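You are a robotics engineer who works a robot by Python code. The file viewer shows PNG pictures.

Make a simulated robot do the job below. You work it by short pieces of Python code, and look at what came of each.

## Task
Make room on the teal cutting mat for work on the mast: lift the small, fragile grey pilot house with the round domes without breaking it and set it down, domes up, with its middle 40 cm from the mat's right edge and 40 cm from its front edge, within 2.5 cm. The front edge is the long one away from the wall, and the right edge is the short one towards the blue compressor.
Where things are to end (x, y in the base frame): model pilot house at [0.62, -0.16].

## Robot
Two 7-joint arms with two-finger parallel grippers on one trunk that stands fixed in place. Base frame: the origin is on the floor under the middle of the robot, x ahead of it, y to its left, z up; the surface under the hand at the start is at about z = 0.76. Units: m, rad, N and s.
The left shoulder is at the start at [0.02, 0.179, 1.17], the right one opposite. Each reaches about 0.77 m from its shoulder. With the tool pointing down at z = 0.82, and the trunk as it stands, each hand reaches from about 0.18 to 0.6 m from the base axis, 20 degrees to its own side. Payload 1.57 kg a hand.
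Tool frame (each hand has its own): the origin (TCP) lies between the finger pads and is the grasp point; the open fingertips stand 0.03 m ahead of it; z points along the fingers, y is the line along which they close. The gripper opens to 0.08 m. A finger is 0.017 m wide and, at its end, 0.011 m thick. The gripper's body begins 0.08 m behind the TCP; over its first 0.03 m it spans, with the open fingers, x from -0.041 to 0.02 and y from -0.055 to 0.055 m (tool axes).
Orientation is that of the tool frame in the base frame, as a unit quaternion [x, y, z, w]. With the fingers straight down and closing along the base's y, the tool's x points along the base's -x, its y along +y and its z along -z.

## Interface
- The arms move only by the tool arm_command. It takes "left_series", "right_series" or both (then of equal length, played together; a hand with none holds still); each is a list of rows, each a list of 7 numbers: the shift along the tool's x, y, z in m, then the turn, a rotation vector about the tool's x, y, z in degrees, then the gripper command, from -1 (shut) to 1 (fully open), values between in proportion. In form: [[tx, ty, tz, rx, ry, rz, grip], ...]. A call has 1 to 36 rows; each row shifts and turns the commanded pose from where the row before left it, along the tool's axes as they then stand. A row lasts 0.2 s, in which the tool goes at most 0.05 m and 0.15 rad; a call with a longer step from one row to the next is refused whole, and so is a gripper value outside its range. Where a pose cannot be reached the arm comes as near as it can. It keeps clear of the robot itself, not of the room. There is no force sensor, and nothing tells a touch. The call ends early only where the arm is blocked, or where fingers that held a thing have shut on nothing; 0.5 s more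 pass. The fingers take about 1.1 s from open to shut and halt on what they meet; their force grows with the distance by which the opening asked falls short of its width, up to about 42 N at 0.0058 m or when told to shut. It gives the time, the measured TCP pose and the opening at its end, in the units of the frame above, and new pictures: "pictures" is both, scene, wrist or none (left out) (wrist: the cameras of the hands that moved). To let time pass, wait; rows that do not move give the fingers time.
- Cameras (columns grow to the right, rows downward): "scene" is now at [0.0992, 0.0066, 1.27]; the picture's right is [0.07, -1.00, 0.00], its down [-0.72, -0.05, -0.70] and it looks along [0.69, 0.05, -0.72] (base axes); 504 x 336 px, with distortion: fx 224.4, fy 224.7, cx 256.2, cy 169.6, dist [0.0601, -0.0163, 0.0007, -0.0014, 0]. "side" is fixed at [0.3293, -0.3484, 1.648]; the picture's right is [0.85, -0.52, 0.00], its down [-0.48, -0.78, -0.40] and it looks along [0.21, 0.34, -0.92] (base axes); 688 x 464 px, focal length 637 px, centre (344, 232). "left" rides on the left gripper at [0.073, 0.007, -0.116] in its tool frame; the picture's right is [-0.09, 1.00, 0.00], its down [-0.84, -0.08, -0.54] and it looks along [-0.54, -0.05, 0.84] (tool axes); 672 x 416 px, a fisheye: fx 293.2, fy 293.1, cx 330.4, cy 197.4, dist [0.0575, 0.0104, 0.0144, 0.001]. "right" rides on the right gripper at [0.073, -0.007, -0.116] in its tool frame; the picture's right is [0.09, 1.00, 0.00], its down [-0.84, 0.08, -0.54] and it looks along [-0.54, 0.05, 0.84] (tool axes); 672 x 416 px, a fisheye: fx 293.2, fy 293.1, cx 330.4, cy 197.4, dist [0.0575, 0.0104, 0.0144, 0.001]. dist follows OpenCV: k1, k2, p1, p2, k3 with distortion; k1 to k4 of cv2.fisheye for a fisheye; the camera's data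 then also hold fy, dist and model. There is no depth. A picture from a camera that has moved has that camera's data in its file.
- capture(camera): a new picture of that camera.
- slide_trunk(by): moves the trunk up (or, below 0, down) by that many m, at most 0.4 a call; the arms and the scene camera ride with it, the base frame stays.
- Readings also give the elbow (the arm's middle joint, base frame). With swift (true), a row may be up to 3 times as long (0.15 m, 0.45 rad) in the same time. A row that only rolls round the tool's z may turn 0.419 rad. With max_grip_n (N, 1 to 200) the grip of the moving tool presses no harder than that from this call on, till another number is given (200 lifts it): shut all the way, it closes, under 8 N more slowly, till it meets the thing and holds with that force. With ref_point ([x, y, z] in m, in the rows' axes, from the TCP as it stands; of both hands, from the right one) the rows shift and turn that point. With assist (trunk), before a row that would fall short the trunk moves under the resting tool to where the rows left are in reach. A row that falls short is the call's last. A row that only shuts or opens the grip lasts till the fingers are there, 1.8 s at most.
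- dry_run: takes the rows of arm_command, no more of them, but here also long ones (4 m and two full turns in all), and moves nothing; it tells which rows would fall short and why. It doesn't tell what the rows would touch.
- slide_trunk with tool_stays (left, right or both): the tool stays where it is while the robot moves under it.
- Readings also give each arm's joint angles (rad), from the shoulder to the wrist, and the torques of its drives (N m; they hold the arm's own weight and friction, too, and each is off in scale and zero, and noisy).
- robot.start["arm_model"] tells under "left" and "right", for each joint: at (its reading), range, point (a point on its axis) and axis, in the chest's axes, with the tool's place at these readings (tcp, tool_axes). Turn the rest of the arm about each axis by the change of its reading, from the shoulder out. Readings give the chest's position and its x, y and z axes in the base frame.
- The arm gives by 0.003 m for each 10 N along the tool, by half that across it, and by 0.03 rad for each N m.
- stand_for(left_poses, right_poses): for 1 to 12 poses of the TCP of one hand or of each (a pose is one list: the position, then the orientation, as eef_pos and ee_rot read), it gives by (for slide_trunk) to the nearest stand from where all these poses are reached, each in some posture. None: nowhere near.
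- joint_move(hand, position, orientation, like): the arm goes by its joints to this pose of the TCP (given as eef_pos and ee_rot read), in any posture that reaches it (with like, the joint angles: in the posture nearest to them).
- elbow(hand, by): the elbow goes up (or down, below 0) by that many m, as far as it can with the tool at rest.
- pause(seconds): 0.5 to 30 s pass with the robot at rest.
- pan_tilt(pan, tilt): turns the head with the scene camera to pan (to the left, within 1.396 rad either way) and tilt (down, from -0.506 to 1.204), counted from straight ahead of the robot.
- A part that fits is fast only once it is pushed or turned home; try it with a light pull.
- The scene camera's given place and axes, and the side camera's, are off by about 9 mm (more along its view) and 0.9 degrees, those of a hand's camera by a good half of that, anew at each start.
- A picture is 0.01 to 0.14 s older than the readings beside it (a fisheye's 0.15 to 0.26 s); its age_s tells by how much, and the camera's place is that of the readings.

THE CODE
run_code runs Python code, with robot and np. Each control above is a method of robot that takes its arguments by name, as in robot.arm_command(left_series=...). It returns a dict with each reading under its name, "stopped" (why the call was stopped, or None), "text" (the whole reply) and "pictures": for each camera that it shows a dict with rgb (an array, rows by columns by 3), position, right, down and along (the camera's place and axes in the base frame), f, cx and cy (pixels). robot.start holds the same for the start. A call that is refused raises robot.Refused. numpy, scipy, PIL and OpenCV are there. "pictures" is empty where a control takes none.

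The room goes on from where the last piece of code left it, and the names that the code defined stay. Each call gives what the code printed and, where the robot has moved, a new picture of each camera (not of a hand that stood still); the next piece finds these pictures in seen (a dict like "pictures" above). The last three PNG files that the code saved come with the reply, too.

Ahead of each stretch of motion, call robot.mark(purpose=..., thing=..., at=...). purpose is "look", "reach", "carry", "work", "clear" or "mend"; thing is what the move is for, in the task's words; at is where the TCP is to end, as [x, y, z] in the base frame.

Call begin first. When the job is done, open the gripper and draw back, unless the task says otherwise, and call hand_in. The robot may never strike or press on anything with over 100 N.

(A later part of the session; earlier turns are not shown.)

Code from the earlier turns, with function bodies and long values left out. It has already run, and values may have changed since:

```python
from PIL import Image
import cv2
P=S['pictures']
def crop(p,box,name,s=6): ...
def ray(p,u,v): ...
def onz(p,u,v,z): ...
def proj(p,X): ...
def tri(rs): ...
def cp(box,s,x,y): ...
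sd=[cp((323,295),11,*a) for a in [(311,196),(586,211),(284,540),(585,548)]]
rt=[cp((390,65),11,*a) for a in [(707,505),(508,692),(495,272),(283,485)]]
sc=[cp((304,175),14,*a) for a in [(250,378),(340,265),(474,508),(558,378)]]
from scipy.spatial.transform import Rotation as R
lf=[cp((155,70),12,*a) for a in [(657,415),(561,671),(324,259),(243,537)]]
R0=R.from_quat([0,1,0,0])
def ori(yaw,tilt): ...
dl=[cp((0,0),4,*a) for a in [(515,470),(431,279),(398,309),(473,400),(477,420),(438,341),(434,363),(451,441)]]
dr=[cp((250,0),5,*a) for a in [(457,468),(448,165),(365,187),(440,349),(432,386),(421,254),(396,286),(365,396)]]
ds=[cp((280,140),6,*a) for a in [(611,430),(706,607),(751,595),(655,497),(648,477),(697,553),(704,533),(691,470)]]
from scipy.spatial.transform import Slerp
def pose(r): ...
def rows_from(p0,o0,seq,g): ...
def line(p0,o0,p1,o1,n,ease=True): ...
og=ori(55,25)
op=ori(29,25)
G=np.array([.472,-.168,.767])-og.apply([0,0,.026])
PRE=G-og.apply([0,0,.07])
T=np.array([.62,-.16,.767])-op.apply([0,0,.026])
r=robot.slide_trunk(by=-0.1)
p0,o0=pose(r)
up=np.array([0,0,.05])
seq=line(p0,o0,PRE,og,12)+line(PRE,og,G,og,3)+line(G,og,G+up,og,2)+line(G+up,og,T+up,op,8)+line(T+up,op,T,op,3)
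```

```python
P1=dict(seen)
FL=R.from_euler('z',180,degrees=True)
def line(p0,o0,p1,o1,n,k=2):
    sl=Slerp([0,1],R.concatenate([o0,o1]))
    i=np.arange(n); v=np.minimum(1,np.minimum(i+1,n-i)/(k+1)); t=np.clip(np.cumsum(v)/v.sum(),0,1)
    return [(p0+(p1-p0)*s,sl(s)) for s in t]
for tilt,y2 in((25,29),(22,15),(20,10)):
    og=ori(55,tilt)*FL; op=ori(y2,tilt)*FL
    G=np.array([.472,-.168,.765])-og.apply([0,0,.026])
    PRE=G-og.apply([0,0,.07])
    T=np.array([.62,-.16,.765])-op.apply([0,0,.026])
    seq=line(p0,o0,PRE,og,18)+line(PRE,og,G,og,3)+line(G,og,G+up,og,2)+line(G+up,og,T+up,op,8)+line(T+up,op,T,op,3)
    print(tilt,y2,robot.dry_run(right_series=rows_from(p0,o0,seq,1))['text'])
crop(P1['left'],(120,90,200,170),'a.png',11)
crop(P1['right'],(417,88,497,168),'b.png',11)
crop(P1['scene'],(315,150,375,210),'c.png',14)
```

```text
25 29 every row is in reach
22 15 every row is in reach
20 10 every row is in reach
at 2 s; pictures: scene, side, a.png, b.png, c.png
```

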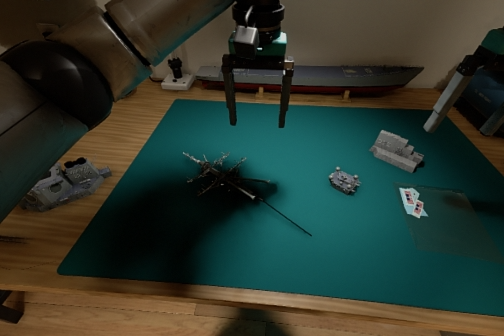

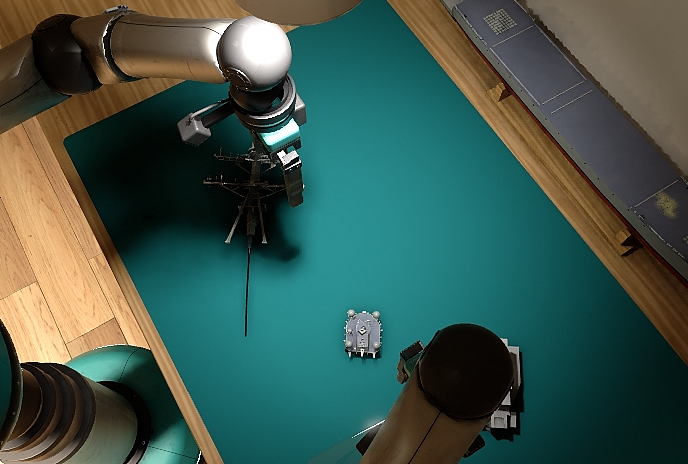

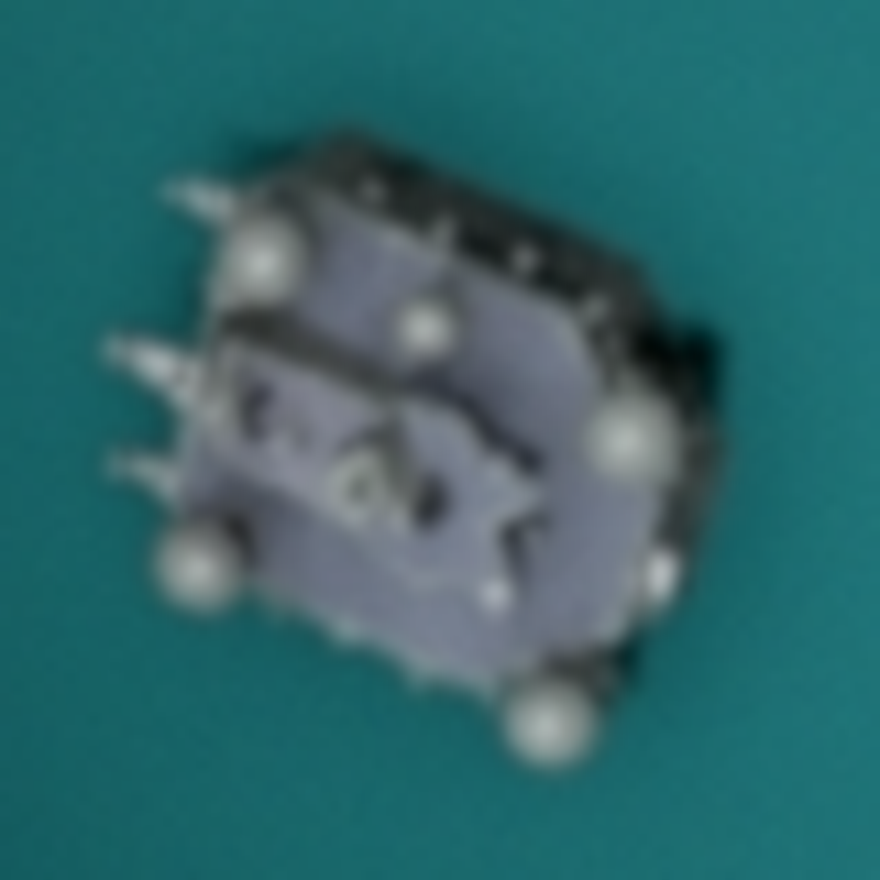

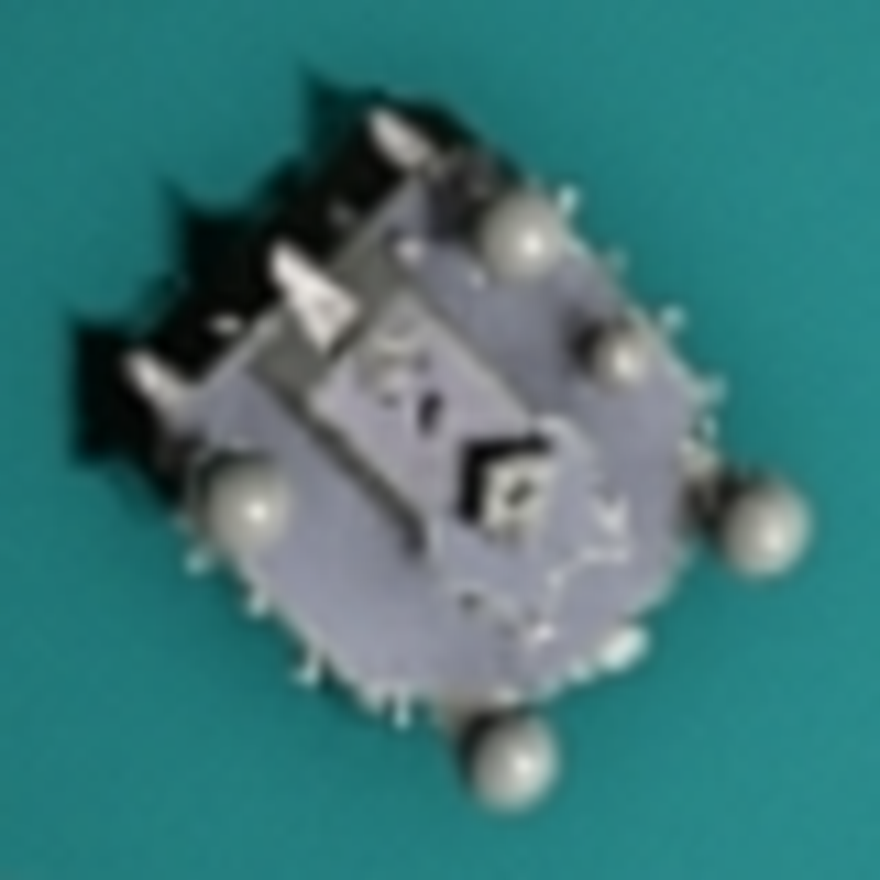

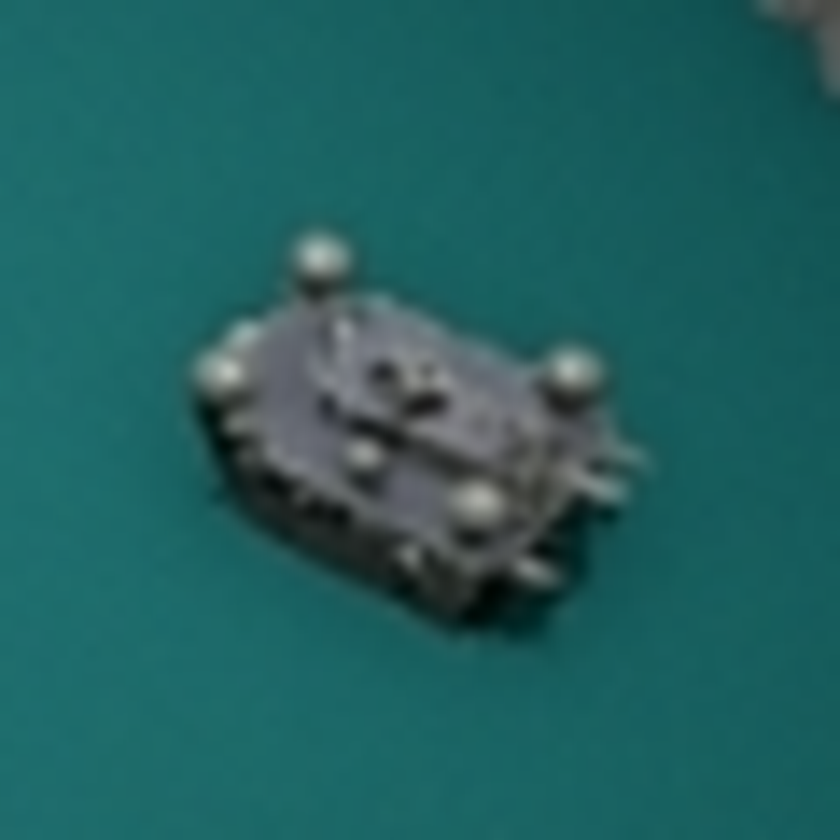

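```python
og=ori(55,25)*FL; op=ori(29,25)*FL
G=np.array([.471,-.168,.765])-og.apply([0,0,.026])
PRE=G-og.apply([0,0,.06])
robot.mark(purpose='reach',thing='model pilot house',at=[float(x) for x in PRE])
r=robot.arm_command(right_series=rows_from(p0,o0,line(p0,o0,PRE,og,18),1),pictures='both'); print(r['text'])
P2=r['pictures']; r2=r
print(PRE,og.as_quat())
crop(P2['right'],(200,0,470,260),'a.png',4)
crop(P2['left'],(60,20,260,200),'b.png',5)
```

```text
clock: 5.7
left_eef_pos: [0.4608, 0.0327, 0.952]
left_ee_rot: [0.0, 1.0, 0.0, 0.0]
left_gripper_width: 0.0801
left_joint angles: [1.463, 0.248, -1.061, 1.34, 1.34, -2.011, 1.014]
left_joint torques: [12.45, 0.55, 4.89, 0.33, -0.15, -0.14, 0.0]
left_elbow: [0.3091, 0.2246, 1.0525]
right_eef_pos: [0.4483, -0.1984, 0.8427]
right_ee_rot: [0.866, 0.45, 0.193, -0.097]
right_gripper_width: 0.0802
right_joint angles: [1.152, 1.068, -1.162, 1.815, -1.641, 1.232, -0.278]
right_joint torques: [10.44, 3.27, 7.17, 1.0, 0.1, -0.51, -0.09]
right_elbow: [0.1745, -0.4237, 1.0146]
right joints allow a turn about the tool's z of: [3.316, -2.618]
trunk travel left (down, up): [-0.124, 0.446]
chest position: [-0.0006, 0.0007, 1.0702]
chest axes: [[1.0, 0.0, 0.0], [0.0, 1.0, 0.0], [0.0, 0.0, 1.0]]
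head pan, tilt: [0.073, 0.803]
[ 0.4502 -0.1978  0.8429] [ 0.866   0.4508  0.192  -0.0999]
Traceback (most recent call last):
  File "code7", line 10, in <module>
    crop(P2['left'],(60,20,260,200),'b.png',5)
         ~~^^^^^^^^
KeyError: 'left'
at 6 s; pictures: scene, right, side, a.png
```

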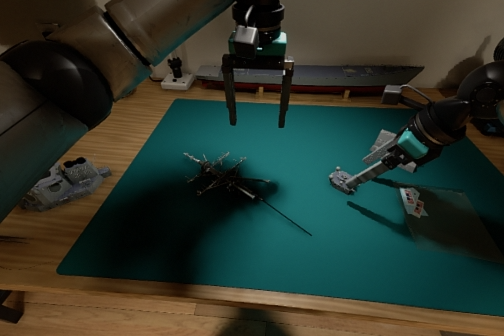

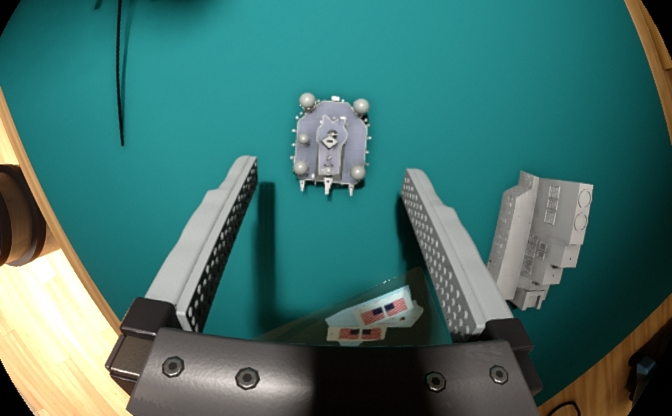

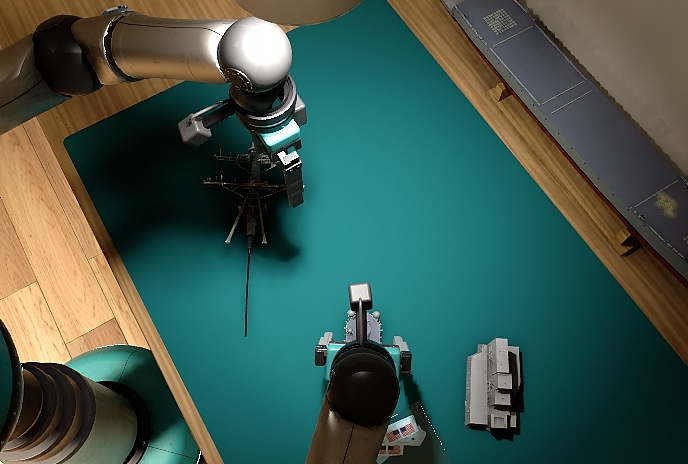

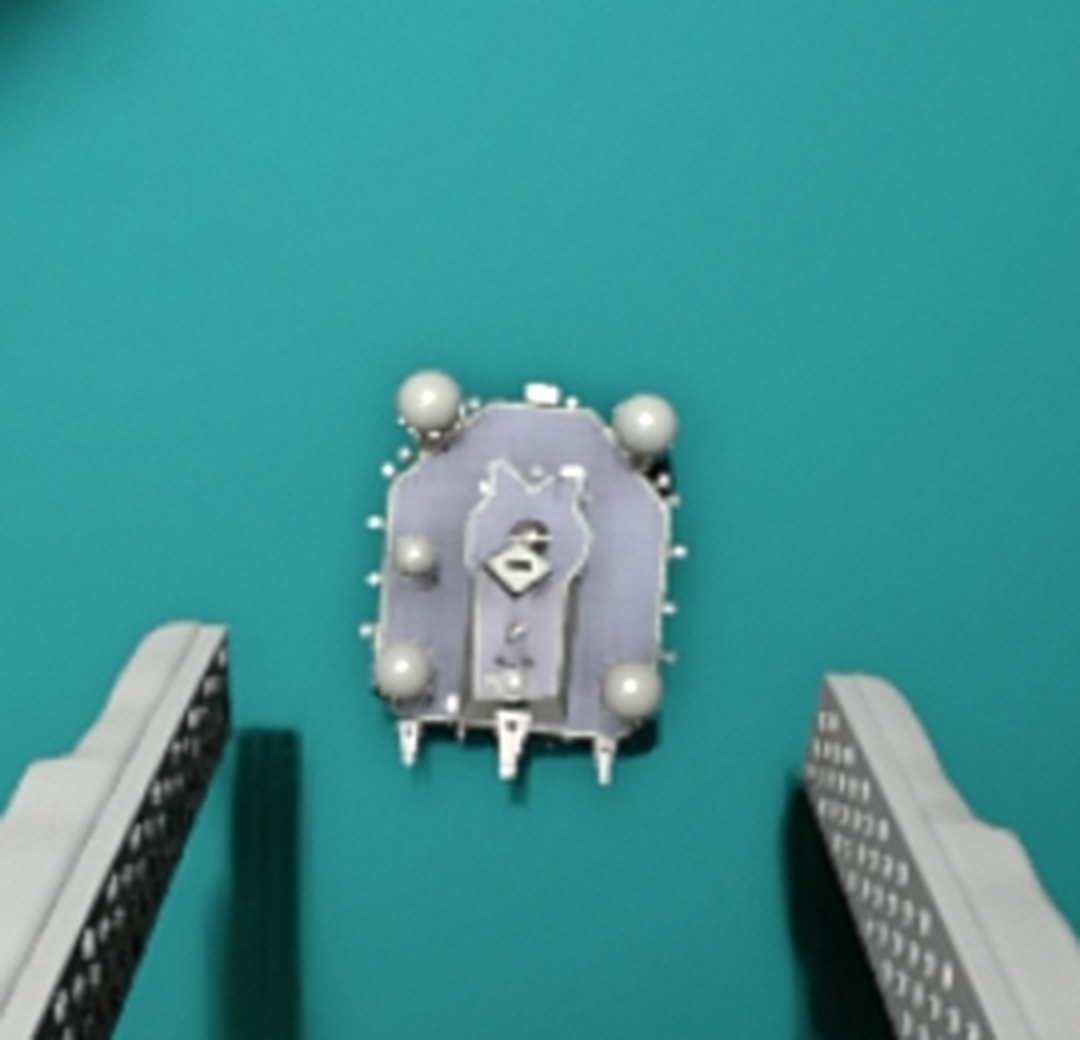

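```python
P2=dict(seen)
P2['left']=robot.capture(camera='left')['pictures']['left']
crop(P2['right'],(315,275,435,350),'a.png',10)
crop(P1['right'],(295,25,385,120),'b.png',10)
crop(P1['left'],(35,75,110,160),'c.png',10)
```

```text
at 6 s; pictures: a.png, b.png, c.png
```

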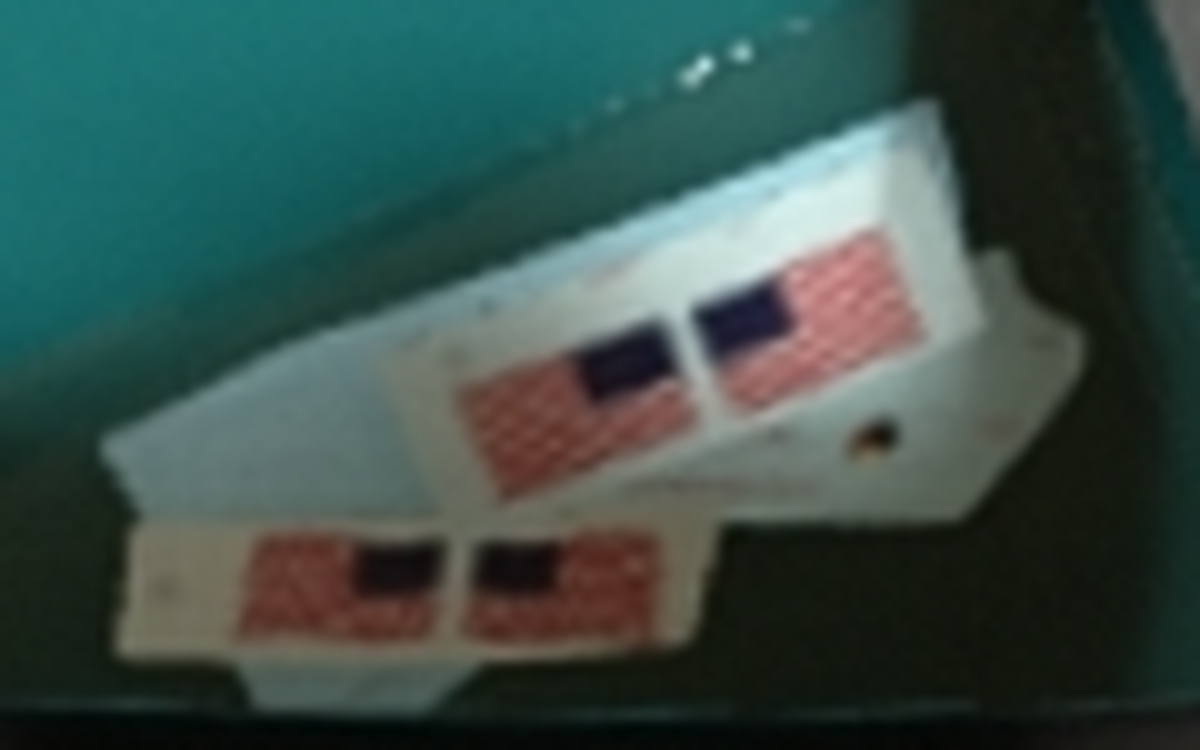

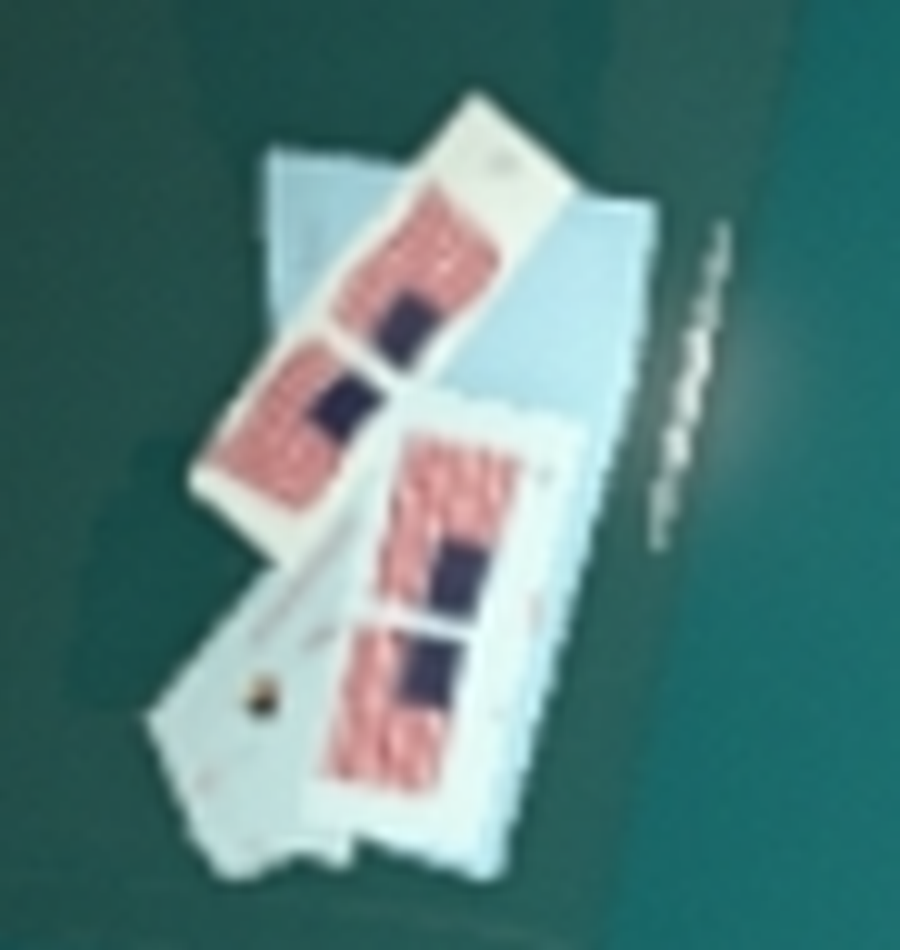

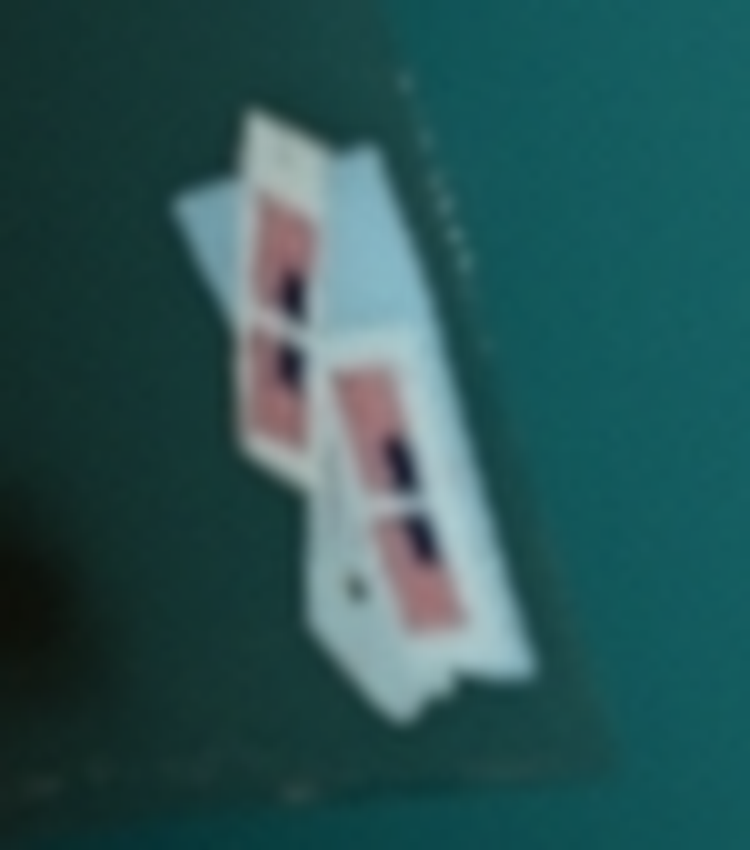

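```python
def gcrop(p,box,name,s,g=.6,pts=None):
    im=Image.fromarray((255*(p['rgb']/255.)**g).astype(np.uint8)).crop(box)
    im=np.array(im.resize((im.width*s,im.height*s),Image.LANCZOS))
    if pts is not None:
        for u,v in proj(p,np.array(pts)):
            cv2.circle(im,(int((u+.5-box[0])*s),int((v+.5-box[1])*s)),3,(255,0,0),-1)
    Image.fromarray(im).save(name)
p,o=pose(r2)
tips=[p+o.apply([a,b,.03]) for a in(-.0085,.0085) for b in(-.04,.04)]
gcrop(P2['left'],(50,50,210,180),'a.png',7,pts=tips)
gcrop(P2['scene'],(320,140,440,230),'b.png',10,pts=tips)
gcrop(P2['right'],(220,80,450,230),'c.png',6,1,pts=tips)
```

```text
at 6 s; pictures: a.png, b.png, c.png
```

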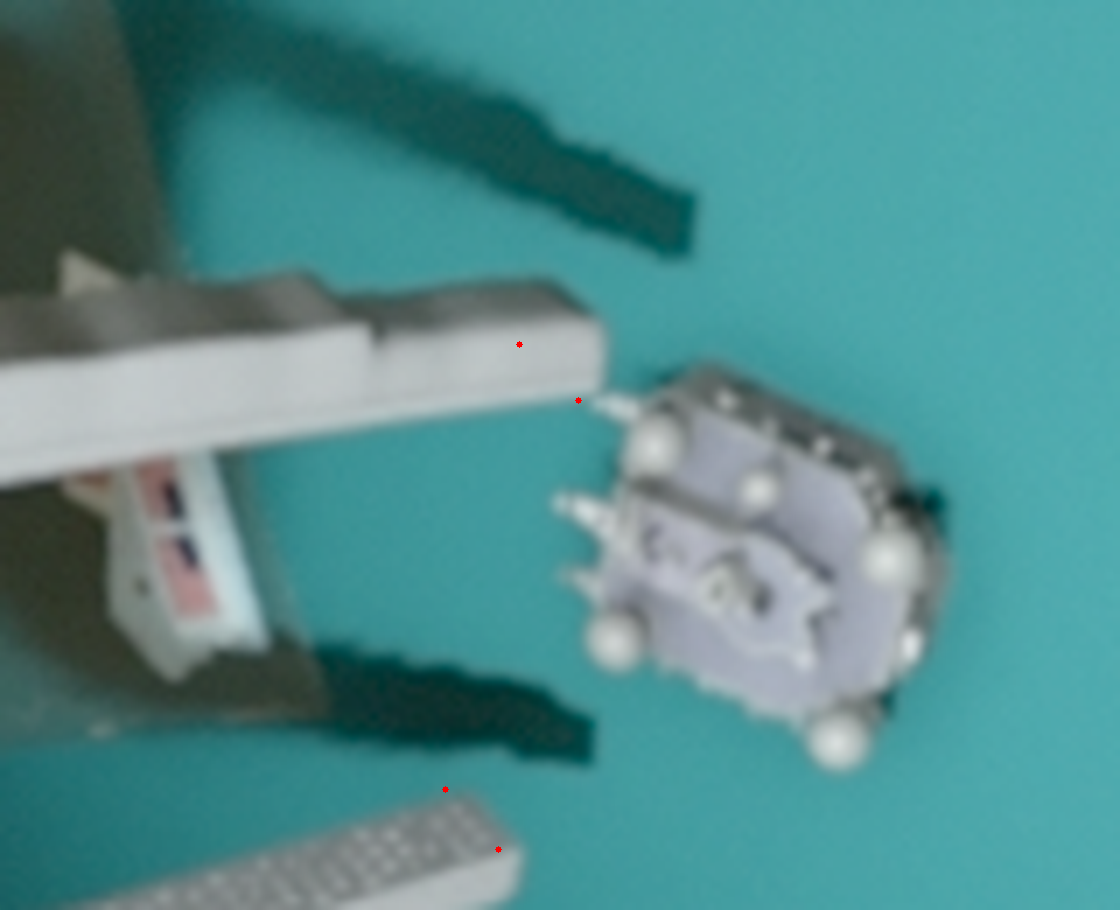

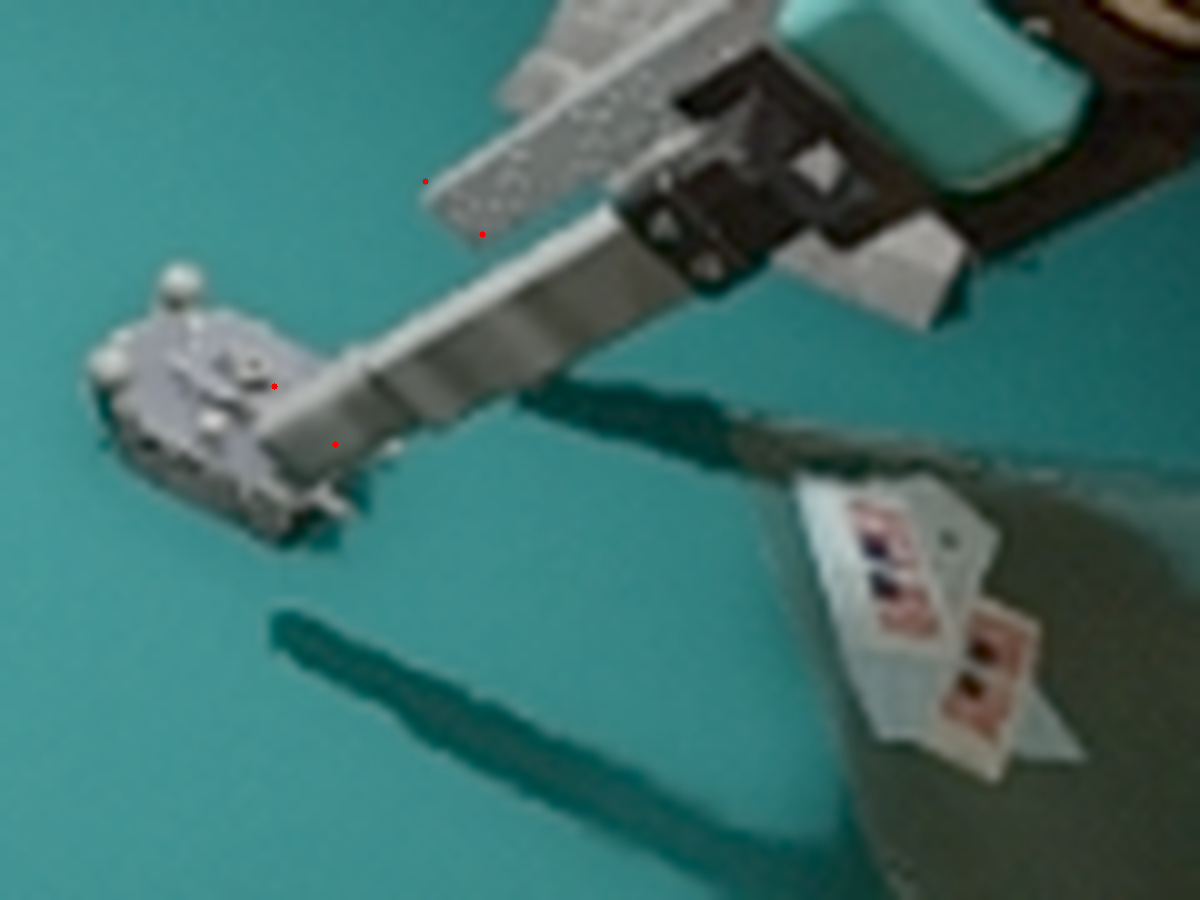

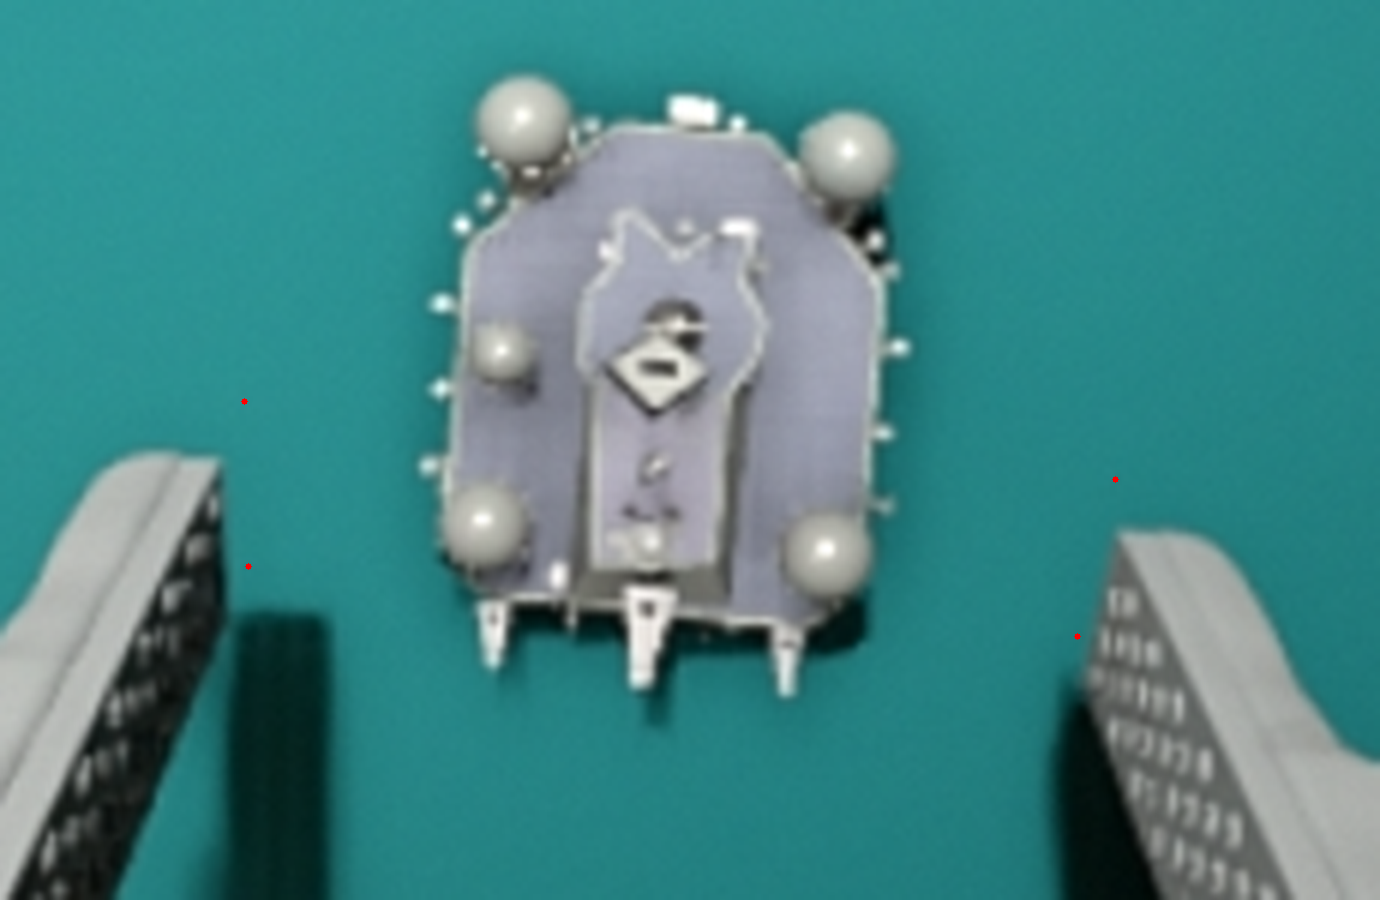

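```python
from scipy.optimize import least_squares
obs=[]
def add(cam,pic,names,pts,sig=.5):
    for n,q in zip(names,pts):
        if q is not None: obs.append((cam,pic,n,np.array(q),sig))
def C(box,s,l): return [None if a is None else cp(box,s,*a) for a in l]
D=['d0','d1','d2','d3']; F=['f%d'%i for i in range(8)]; TP=['t0','t1','t2','t3']
add('side',P['side'],D,sd);add('right',P['right'],D,rt);add('scene',P['scene'],D,sc);add('left',P['left'],D,lf)
add('left',P['left'],F,dl);add('right',P['right'],F,dr);add('scene',P['scene'],F,ds)
add('left',P1['left'],D,C((120,90),11,[(632,440),(549,724),(262,261),(198,568)]))
add('right',P1['right'],D,C((417,88),11,[(764,528),(510,764),(524,238),(247,509)]))
add('scene',P1['scene'],D,C((315,150),14,[(222,373),(322,259),(478,502),(574,373)]))
add('right',P2['right'],D,C((220,80),6,[(524,121),(848,157),(485,523),(827,553)]),.3)
add('left',P2['left'],D,C((50,50),7,[(891,558),(838,739),(654,443),(615,639)]))
add('right',P2['right'],F,C((315,275),10,[(935,98),(113,658),None,(627,362),(745,317),(397,567),(517,566),(876,438)]))
add('right',P1['right'],F,C((295,25),10,[(503,882),(474,88),(266,147),(459,578),(431,672),(408,329),(345,407),(262,699)]))
add('left',P1['left'],F,C((35,75),10,[(540,680),(249,105),(170,203),(402,463),(421,537),(293,295),(289,366),(355,589)]))
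add('scene',P2['scene'],F,C((320,140),10,[(797,478),(997,782),(1087,759),(885,586),(877,548),(970,686),(983,652),(949,540)]))
add('right',P2['right'],TP,C((220,80),6,[(228,614),(1085,682),(221,458),(1118,532)]))
add('left',P2['left'],TP,C((50,50),7,[None,(470,790),(602,392),(524,846)]),.8)
add('scene',P2['scene'],TP,C((320,140),10,[None,(478,252),None,(422,203)]),.8)
# antenna tip of the mast
add('side',P['side'],['a'],[(245.5,336)],.8);add('right',P['right'],['a'],C((250,0),5,[(1268,87)]));add('scene',P['scene'],['a'],C((280,140),6,[(144,707)]));add('right',P2['right'],['a'],[(122.5,145)],.8);add('right',P1['right'],['a'],[(549,18)],.8)
cams=['side','scene','left','right']; names=D+F+['a']
def corr(pic,c):
    q=dict(pic); M=np.stack([pic['right'],pic['down'],pic['along']],1)
    q['position']=pic['position']+M@c[:3]; M2=M@R.from_rotvec(c[3:]).as_matrix()
    q['right'],q['down'],q['along']=M2.T; return q
X0=np.array([tri([ray(o_[1],*o_[3]) for o_ in obs if o_[2]==n])[0] for n in names])
pp,oo=pose(r2)
pics=list({id(o_[1]):o_[1] for o_ in obs}.keys())
def unpack(x):
    c=dict(zip(cams,x[:24].reshape(4,6))); t=x[24:28]; n=len(names)
    X=dict(zip(names,x[28:28+3*n].reshape(-1,3))); e=dict(zip(pics,x[28+3*n:].reshape(-1,6)))
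    for nme,(a,b) in zip(TP,[(-1,-1),(-1,1),(1,-1),(1,1)]): X[nme]=pp+oo.apply([a*(.0085+t[0])+t[3],b*(.04+t[1]),.03+t[2]])
    return c,t,X,e
def res(x):
    c,t,X,e=unpack(x); out=[]
    for cam,pic,n,q,s in obs: out+=list((proj(corr(pic,c[cam]+e[id(pic)]),X[n])[0]-q)/s)
    for k in cams:
        s=1 if k in('side','scene') else .55
        out+=list(c[k][:3]/(.006*s))+list(c[k][3:]/(.011*s))
    for k in pics: out+=list(e[k][:3]/.0007)+list(e[k][3:]/.0015)
    out+=list(t/np.array([.0005,.001,.0015,.001]))
    return np.array(out)
x0=np.r_[np.zeros(28),X0.ravel(),np.zeros(6*len(pics))]
sol=least_squares(res,x0,x_scale=.001); cc,tt,XX,ee=unpack(sol.x)
print(sol.cost,len(sol.fun),tt); 
for k in cc: print(k,cc[k])
sdv=np.sqrt(np.diag(np.linalg.inv(sol.jac.T@sol.jac)))
for k in XX: print(k,XX[k])
print(sdv[24:46])
def CP(cam,pic): return corr(pic,cc[cam]+ee.get(id(pic),0))
# deck and base
pr=CP('right',P2['right']);pl=CP('left',P1['left']);ps=CP('scene',P1['scene']);pr1=CP('right',P1['right'])
print('deck corner',tri([ray(pr,*cp((220,80),6,470,250)),ray(pl,*cp((120,90),11,570,315)),ray(pr1,*cp((417,88),11,700,392))]))
print('base corner',tri([ray(pl,*cp((120,90),11,347,125)),ray(ps,*cp((315,150),14,450,630))]))
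```

```text
40.86040409280682 298 [-0.0003  0.0013  0.0001 -0.    ]
side [ 0.0014 -0.0012 -0.0046 -0.0001 -0.0003  0.0083]
scene [-0.001  -0.0007 -0.0018  0.006   0.0019 -0.003 ]
left [-0.0018 -0.0005 -0.0019 -0.0034 -0.0046  0.0015]
right [ 0.0015 -0.0044 -0.0001  0.0035 -0.0036  0.0059]
d0 [ 0.4671 -0.14    0.7871]
d1 [ 0.4957 -0.1608  0.7874]
d2 [ 0.4415 -0.1756  0.7878]
d3 [ 0.472  -0.1971  0.7878]
f0 [ 0.4662 -0.2988  0.7653]
f1 [ 0.3837 -0.3091  0.7651]
f2 [ 0.3916 -0.3297  0.7651]
f3 [ 0.4337 -0.3064  0.7656]
f4 [ 0.4437 -0.3081  0.7658]
f5 [ 0.4082 -0.3138  0.7654]
f6 [ 0.4168 -0.3195  0.7656]
f7 [ 0.4483 -0.3257  0.7651]
a [ 0.3243 -0.0847  0.7646]
t0 [ 0.4177 -0.1704  0.8117]
t1 [ 0.4852 -0.218   0.8121]
t2 [ 0.4262 -0.1582  0.8186]
t3 [ 0.4938 -0.2058  0.8191]
[0.0002 0.0003 0.0013 0.0007 0.0005 0.0006 0.0016 0.0005 0.0006 0.0016
 0.0004 0.0005 0.0015 0.0004 0.0005 0.0016 0.0005 0.0007 0.0017 0.0006
 0.0007 0.0017]
deck corner (array([ 0.4553, -0.1477,  0.7795]), [np.float64(0.0006), np.float64(0.0003), np.float64(0.0004)])
base corner (array([ 0.4335, -0.1759,  0.7655]), [np.float64(0.0001), np.float64(0.0001)])
at 6 s; pictures: none, as the robot has not moved
```

```python
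ol=np.array([onz(pr,*cp((220,80),6,*a),.780) for a in [(470,250),(445,545),(884,285),(866,570),(615,128),(765,136),(490,598),(815,624),(640,688),(692,97)]])
print(ol)
ax=(XX['d0']+XX['d1']-XX['d2']-XX['d3']); w=(XX['d1']+XX['d3']-XX['d0']-XX['d2'])
print(np.degrees(np.arctan2(ax[1],ax[0])),np.degrees(np.arctan2(w[1],w[0]))+90)
for a,b in((0,1),(2,3)): d=ol[a]-ol[b]; print(np.degrees(np.arctan2(d[1],d[0])))
dm=np.mean([XX[k] for k in D],0); u=np.array([np.cos(np.radians(55)),np.sin(np.radians(55)),0]); v=np.array([u[1],-u[0],0])
print(dm); print(np.c_[(ol-dm)@u,(ol-dm)@v])
```

```text
[[ 0.4552 -0.1484  0.78  ]
 [ 0.436  -0.1754  0.78  ]
 [ 0.4935 -0.1749  0.78  ]
 [ 0.4756 -0.2019  0.78  ]
 [ 0.4761 -0.1446  0.78  ]
 [ 0.4903 -0.1537  0.78  ]
 [ 0.4373 -0.1831  0.78  ]
 [ 0.4675 -0.2043  0.78  ]
 [ 0.4467 -0.2005  0.78  ]
 [ 0.4854 -0.1458  0.78  ]]
55.5145651007745 54.4176731470252
54.66645793119228
56.4449566286836
[ 0.4691 -0.1684  0.7875]
[[ 0.0085 -0.0228]
 [-0.0247 -0.023 ]
 [ 0.0087  0.0238]
 [-0.0237  0.0246]
 [ 0.0235 -0.0079]
 [ 0.0242  0.0089]
 [-0.0303 -0.0175]
 [-0.0303  0.0193]
 [-0.0392  0.0001]
 [ 0.0279  0.0004]]
at 6 s; pictures: none, as the robot has not moved
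```

```python
MID=dm-.005*u+.0005*v; MID[2]=.776
G=MID-.001*u-og.apply([0,0,.0245]); print(G,G+og.apply([-.0085,0,.03]))
robot.mark(purpose='reach',thing='model pilot house',at=[float(x) for x in G])
p0,o0=pose(r)
r=robot.arm_command(right_series=rows_from(p0,o0,line(p0,o0,G,og,7),1),pictures='both'); print(r['text'])
r3=r;P3=dict(r['pictures']);P3['left']=robot.capture(camera='left')['pictures']['left']
dd=[XX[k] for k in D]
gcrop(CP('left',P3['left']),(100,70,220,190),'a.png',8,pts=dd)
gcrop(CP('scene',P3['scene']),(310,140,400,215),'b.png',12,pts=dd)
gcrop(CP('right',P3['right']),(220,90,450,280),'c.png',5,1,pts=dd)
```

```text
[ 0.4601 -0.1821  0.7982] [ 0.4629 -0.178   0.7674]
clock: 7.4
left_eef_pos: [0.4607, 0.0328, 0.952]
left_ee_rot: [0.0, 1.0, 0.0, 0.0]
left_gripper_width: 0.0801
left_joint angles: [1.463, 0.248, -1.061, 1.34, 1.34, -2.011, 1.016]
left_joint torques: [12.44, 0.05, 4.83, 0.42, 0.01, -0.17, 0.03]
left_elbow: [0.3091, 0.2246, 1.0525]
right_eef_pos: [0.4595, -0.1817, 0.7968]
right_ee_rot: [0.865, 0.452, 0.191, -0.102]
right_gripper_width: 0.0802
right_joint angles: [1.087, 0.986, -1.201, 1.733, -1.709, 1.152, -0.291]
right_joint torques: [10.72, 3.32, 6.8, 1.26, 0.04, -0.5, -0.01]
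right_elbow: [0.1848, -0.4086, 0.9938]
right joints allow a turn about the tool's z of: [3.316, -2.618]
trunk travel left (down, up): [-0.124, 0.446]
chest position: [-0.0007, 0.0007, 1.0702]
chest axes: [[1.0, 0.0, 0.0001], [0.0, 1.0, 0.0], [-0.0001, 0.0, 1.0]]
head pan, tilt: [0.073, 0.803]
at 7 s; pictures: scene, right, side, a.png, b.png, c.png
```

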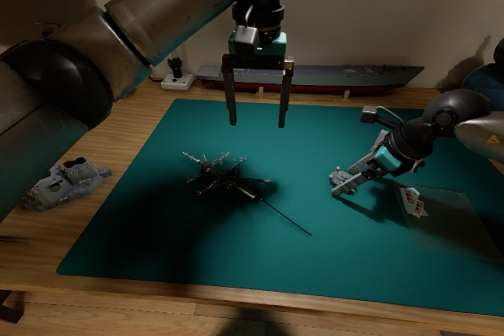

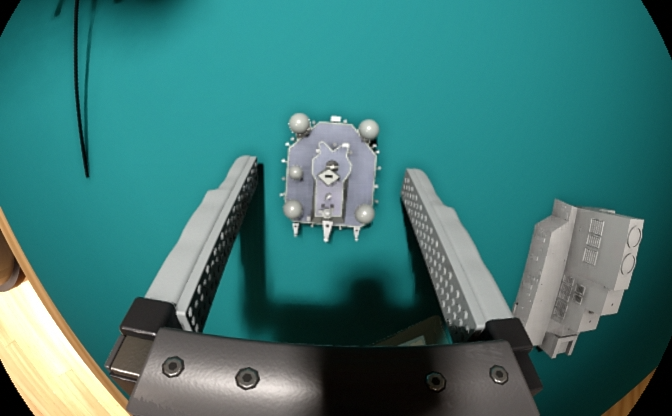

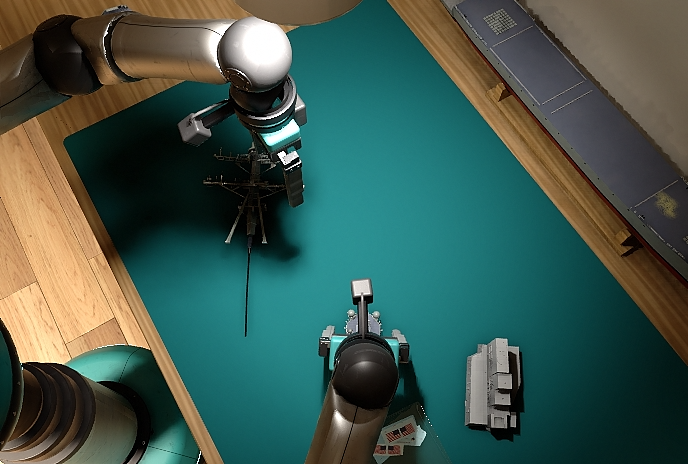

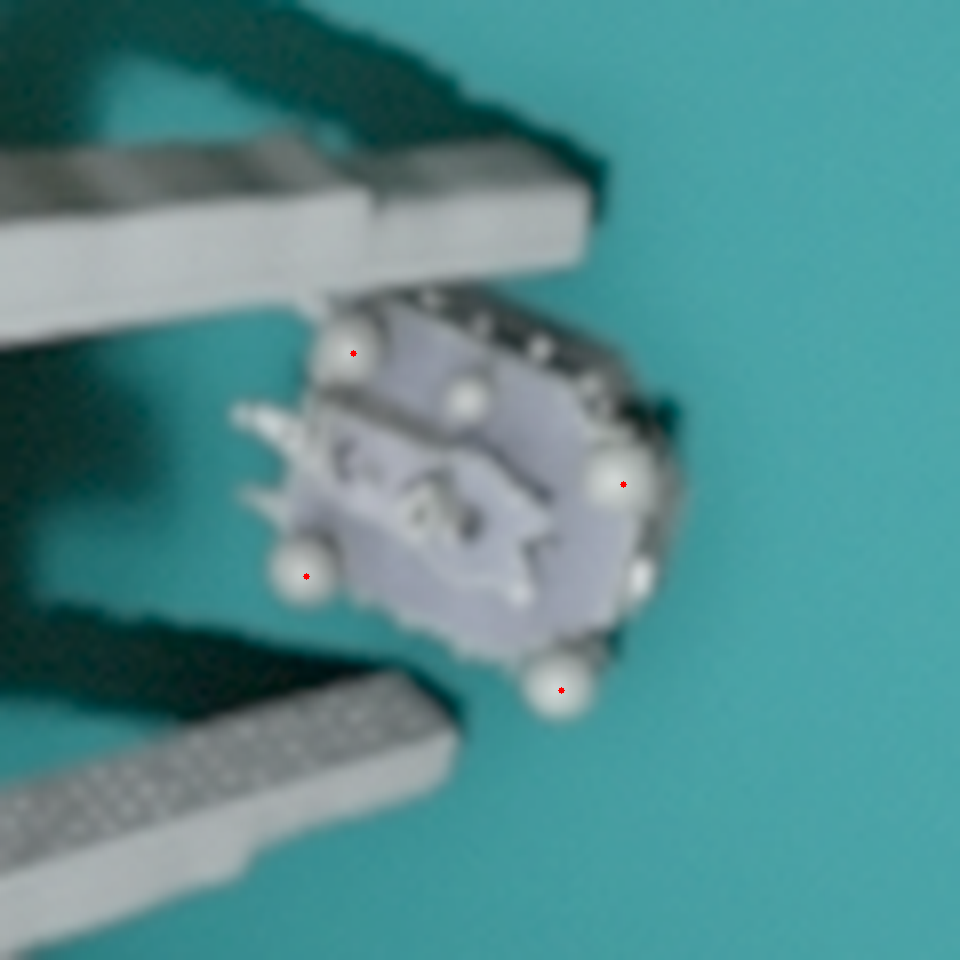

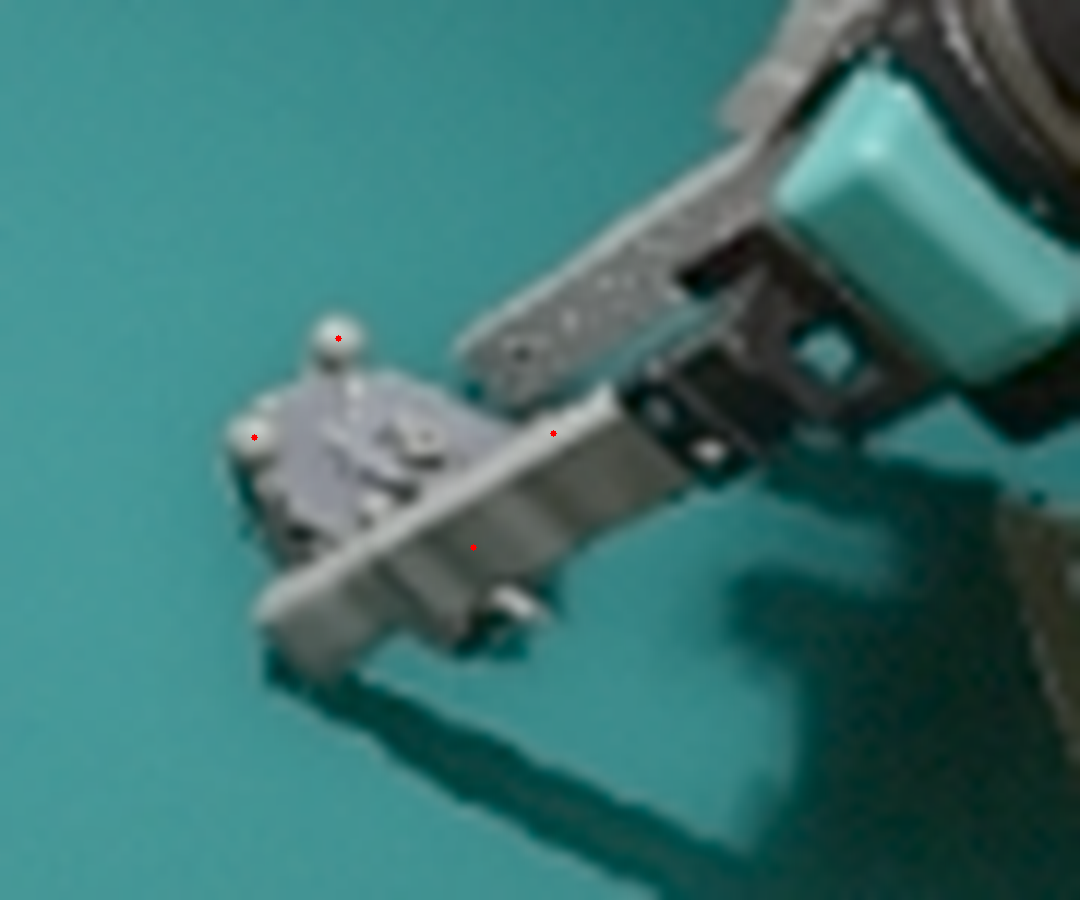

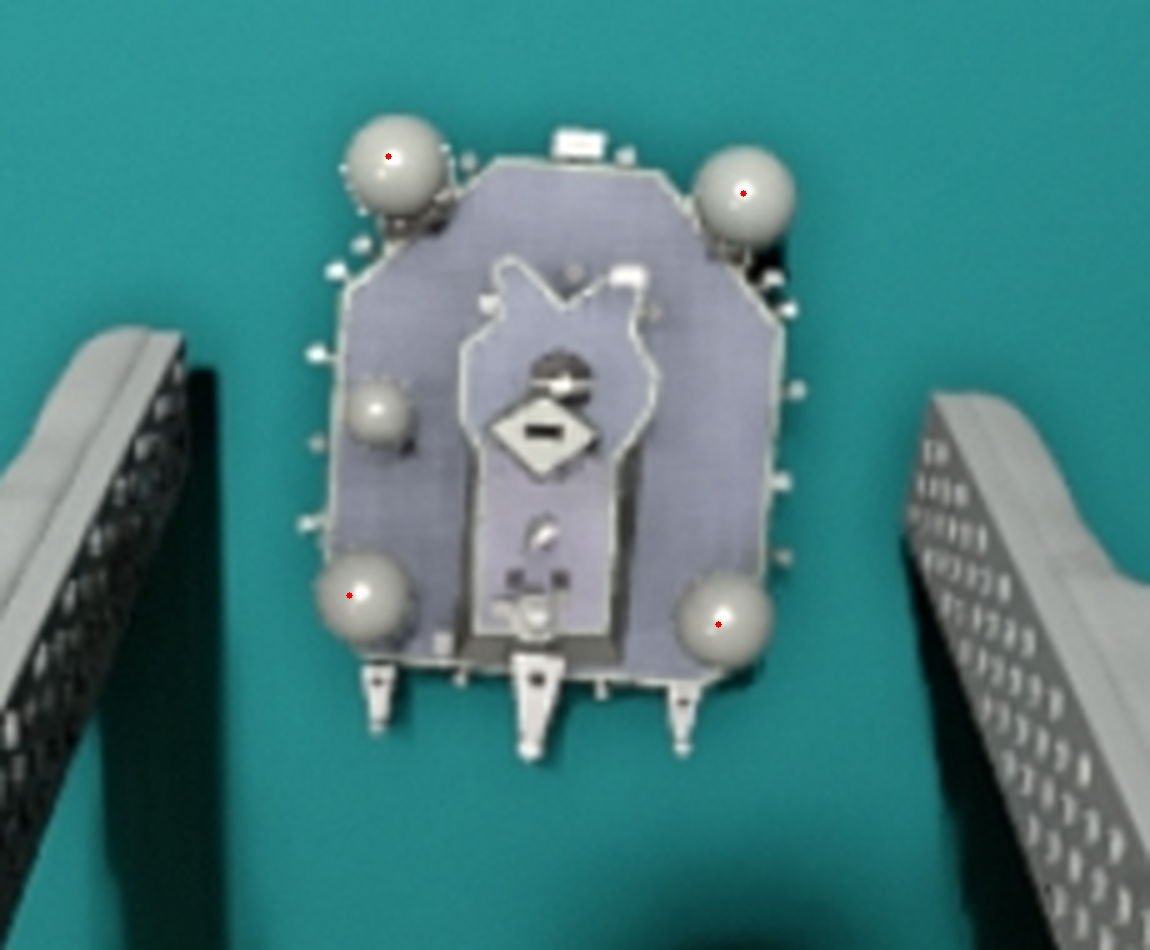

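```python
r=robot.arm_command(right_series=[[0,0,0,0,0,0,-1]],max_grip_n=2.5,pictures='both'); print(r['text'])
P4=dict(r['pictures']);P4['right']=robot.capture(camera='right')['pictures']['right'];P4['left']=robot.capture(camera='left')['pictures']['left']
gcrop(CP('left',P4['left']),(100,70,220,190),'a.png',8,pts=dd)
gcrop(CP('right',P4['right']),(220,90,450,280),'c.png',5,1,pts=dd)
```

```text
clock: 10.0
left_eef_pos: [0.4608, 0.0328, 0.9519]
left_ee_rot: [0.0, 1.0, 0.0, 0.0]
left_gripper_width: 0.0801
left_joint angles: [1.463, 0.248, -1.061, 1.34, 1.34, -2.011, 1.014]
left_joint torques: [12.53, -0.19, 4.95, 0.08, -0.11, -0.15, -0.05]
left_elbow: [0.3091, 0.2246, 1.0525]
right_eef_pos: [0.4594, -0.1818, 0.7968]
right_ee_rot: [0.865, 0.452, 0.191, -0.102]
right_gripper_width: 0.0481
right_joint angles: [1.086, 0.986, -1.201, 1.733, -1.709, 1.152, -0.291]
right_joint torques: [10.93, 3.16, 6.88, 0.7, 0.12, -0.39, -0.07]
right_elbow: [0.1864, -0.4061, 0.9938]
right joints allow a turn about the tool's z of: [3.316, -2.618]
trunk travel left (down, up): [-0.124, 0.446]
chest position: [-0.0006, 0.0007, 1.0702]
chest axes: [[1.0, 0.0, 0.0], [0.0, 1.0, 0.0], [0.0, 0.0, 1.0]]
head pan, tilt: [0.073, 0.803]
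at 10 s; pictures: scene, right, side, a.png, c.png
```

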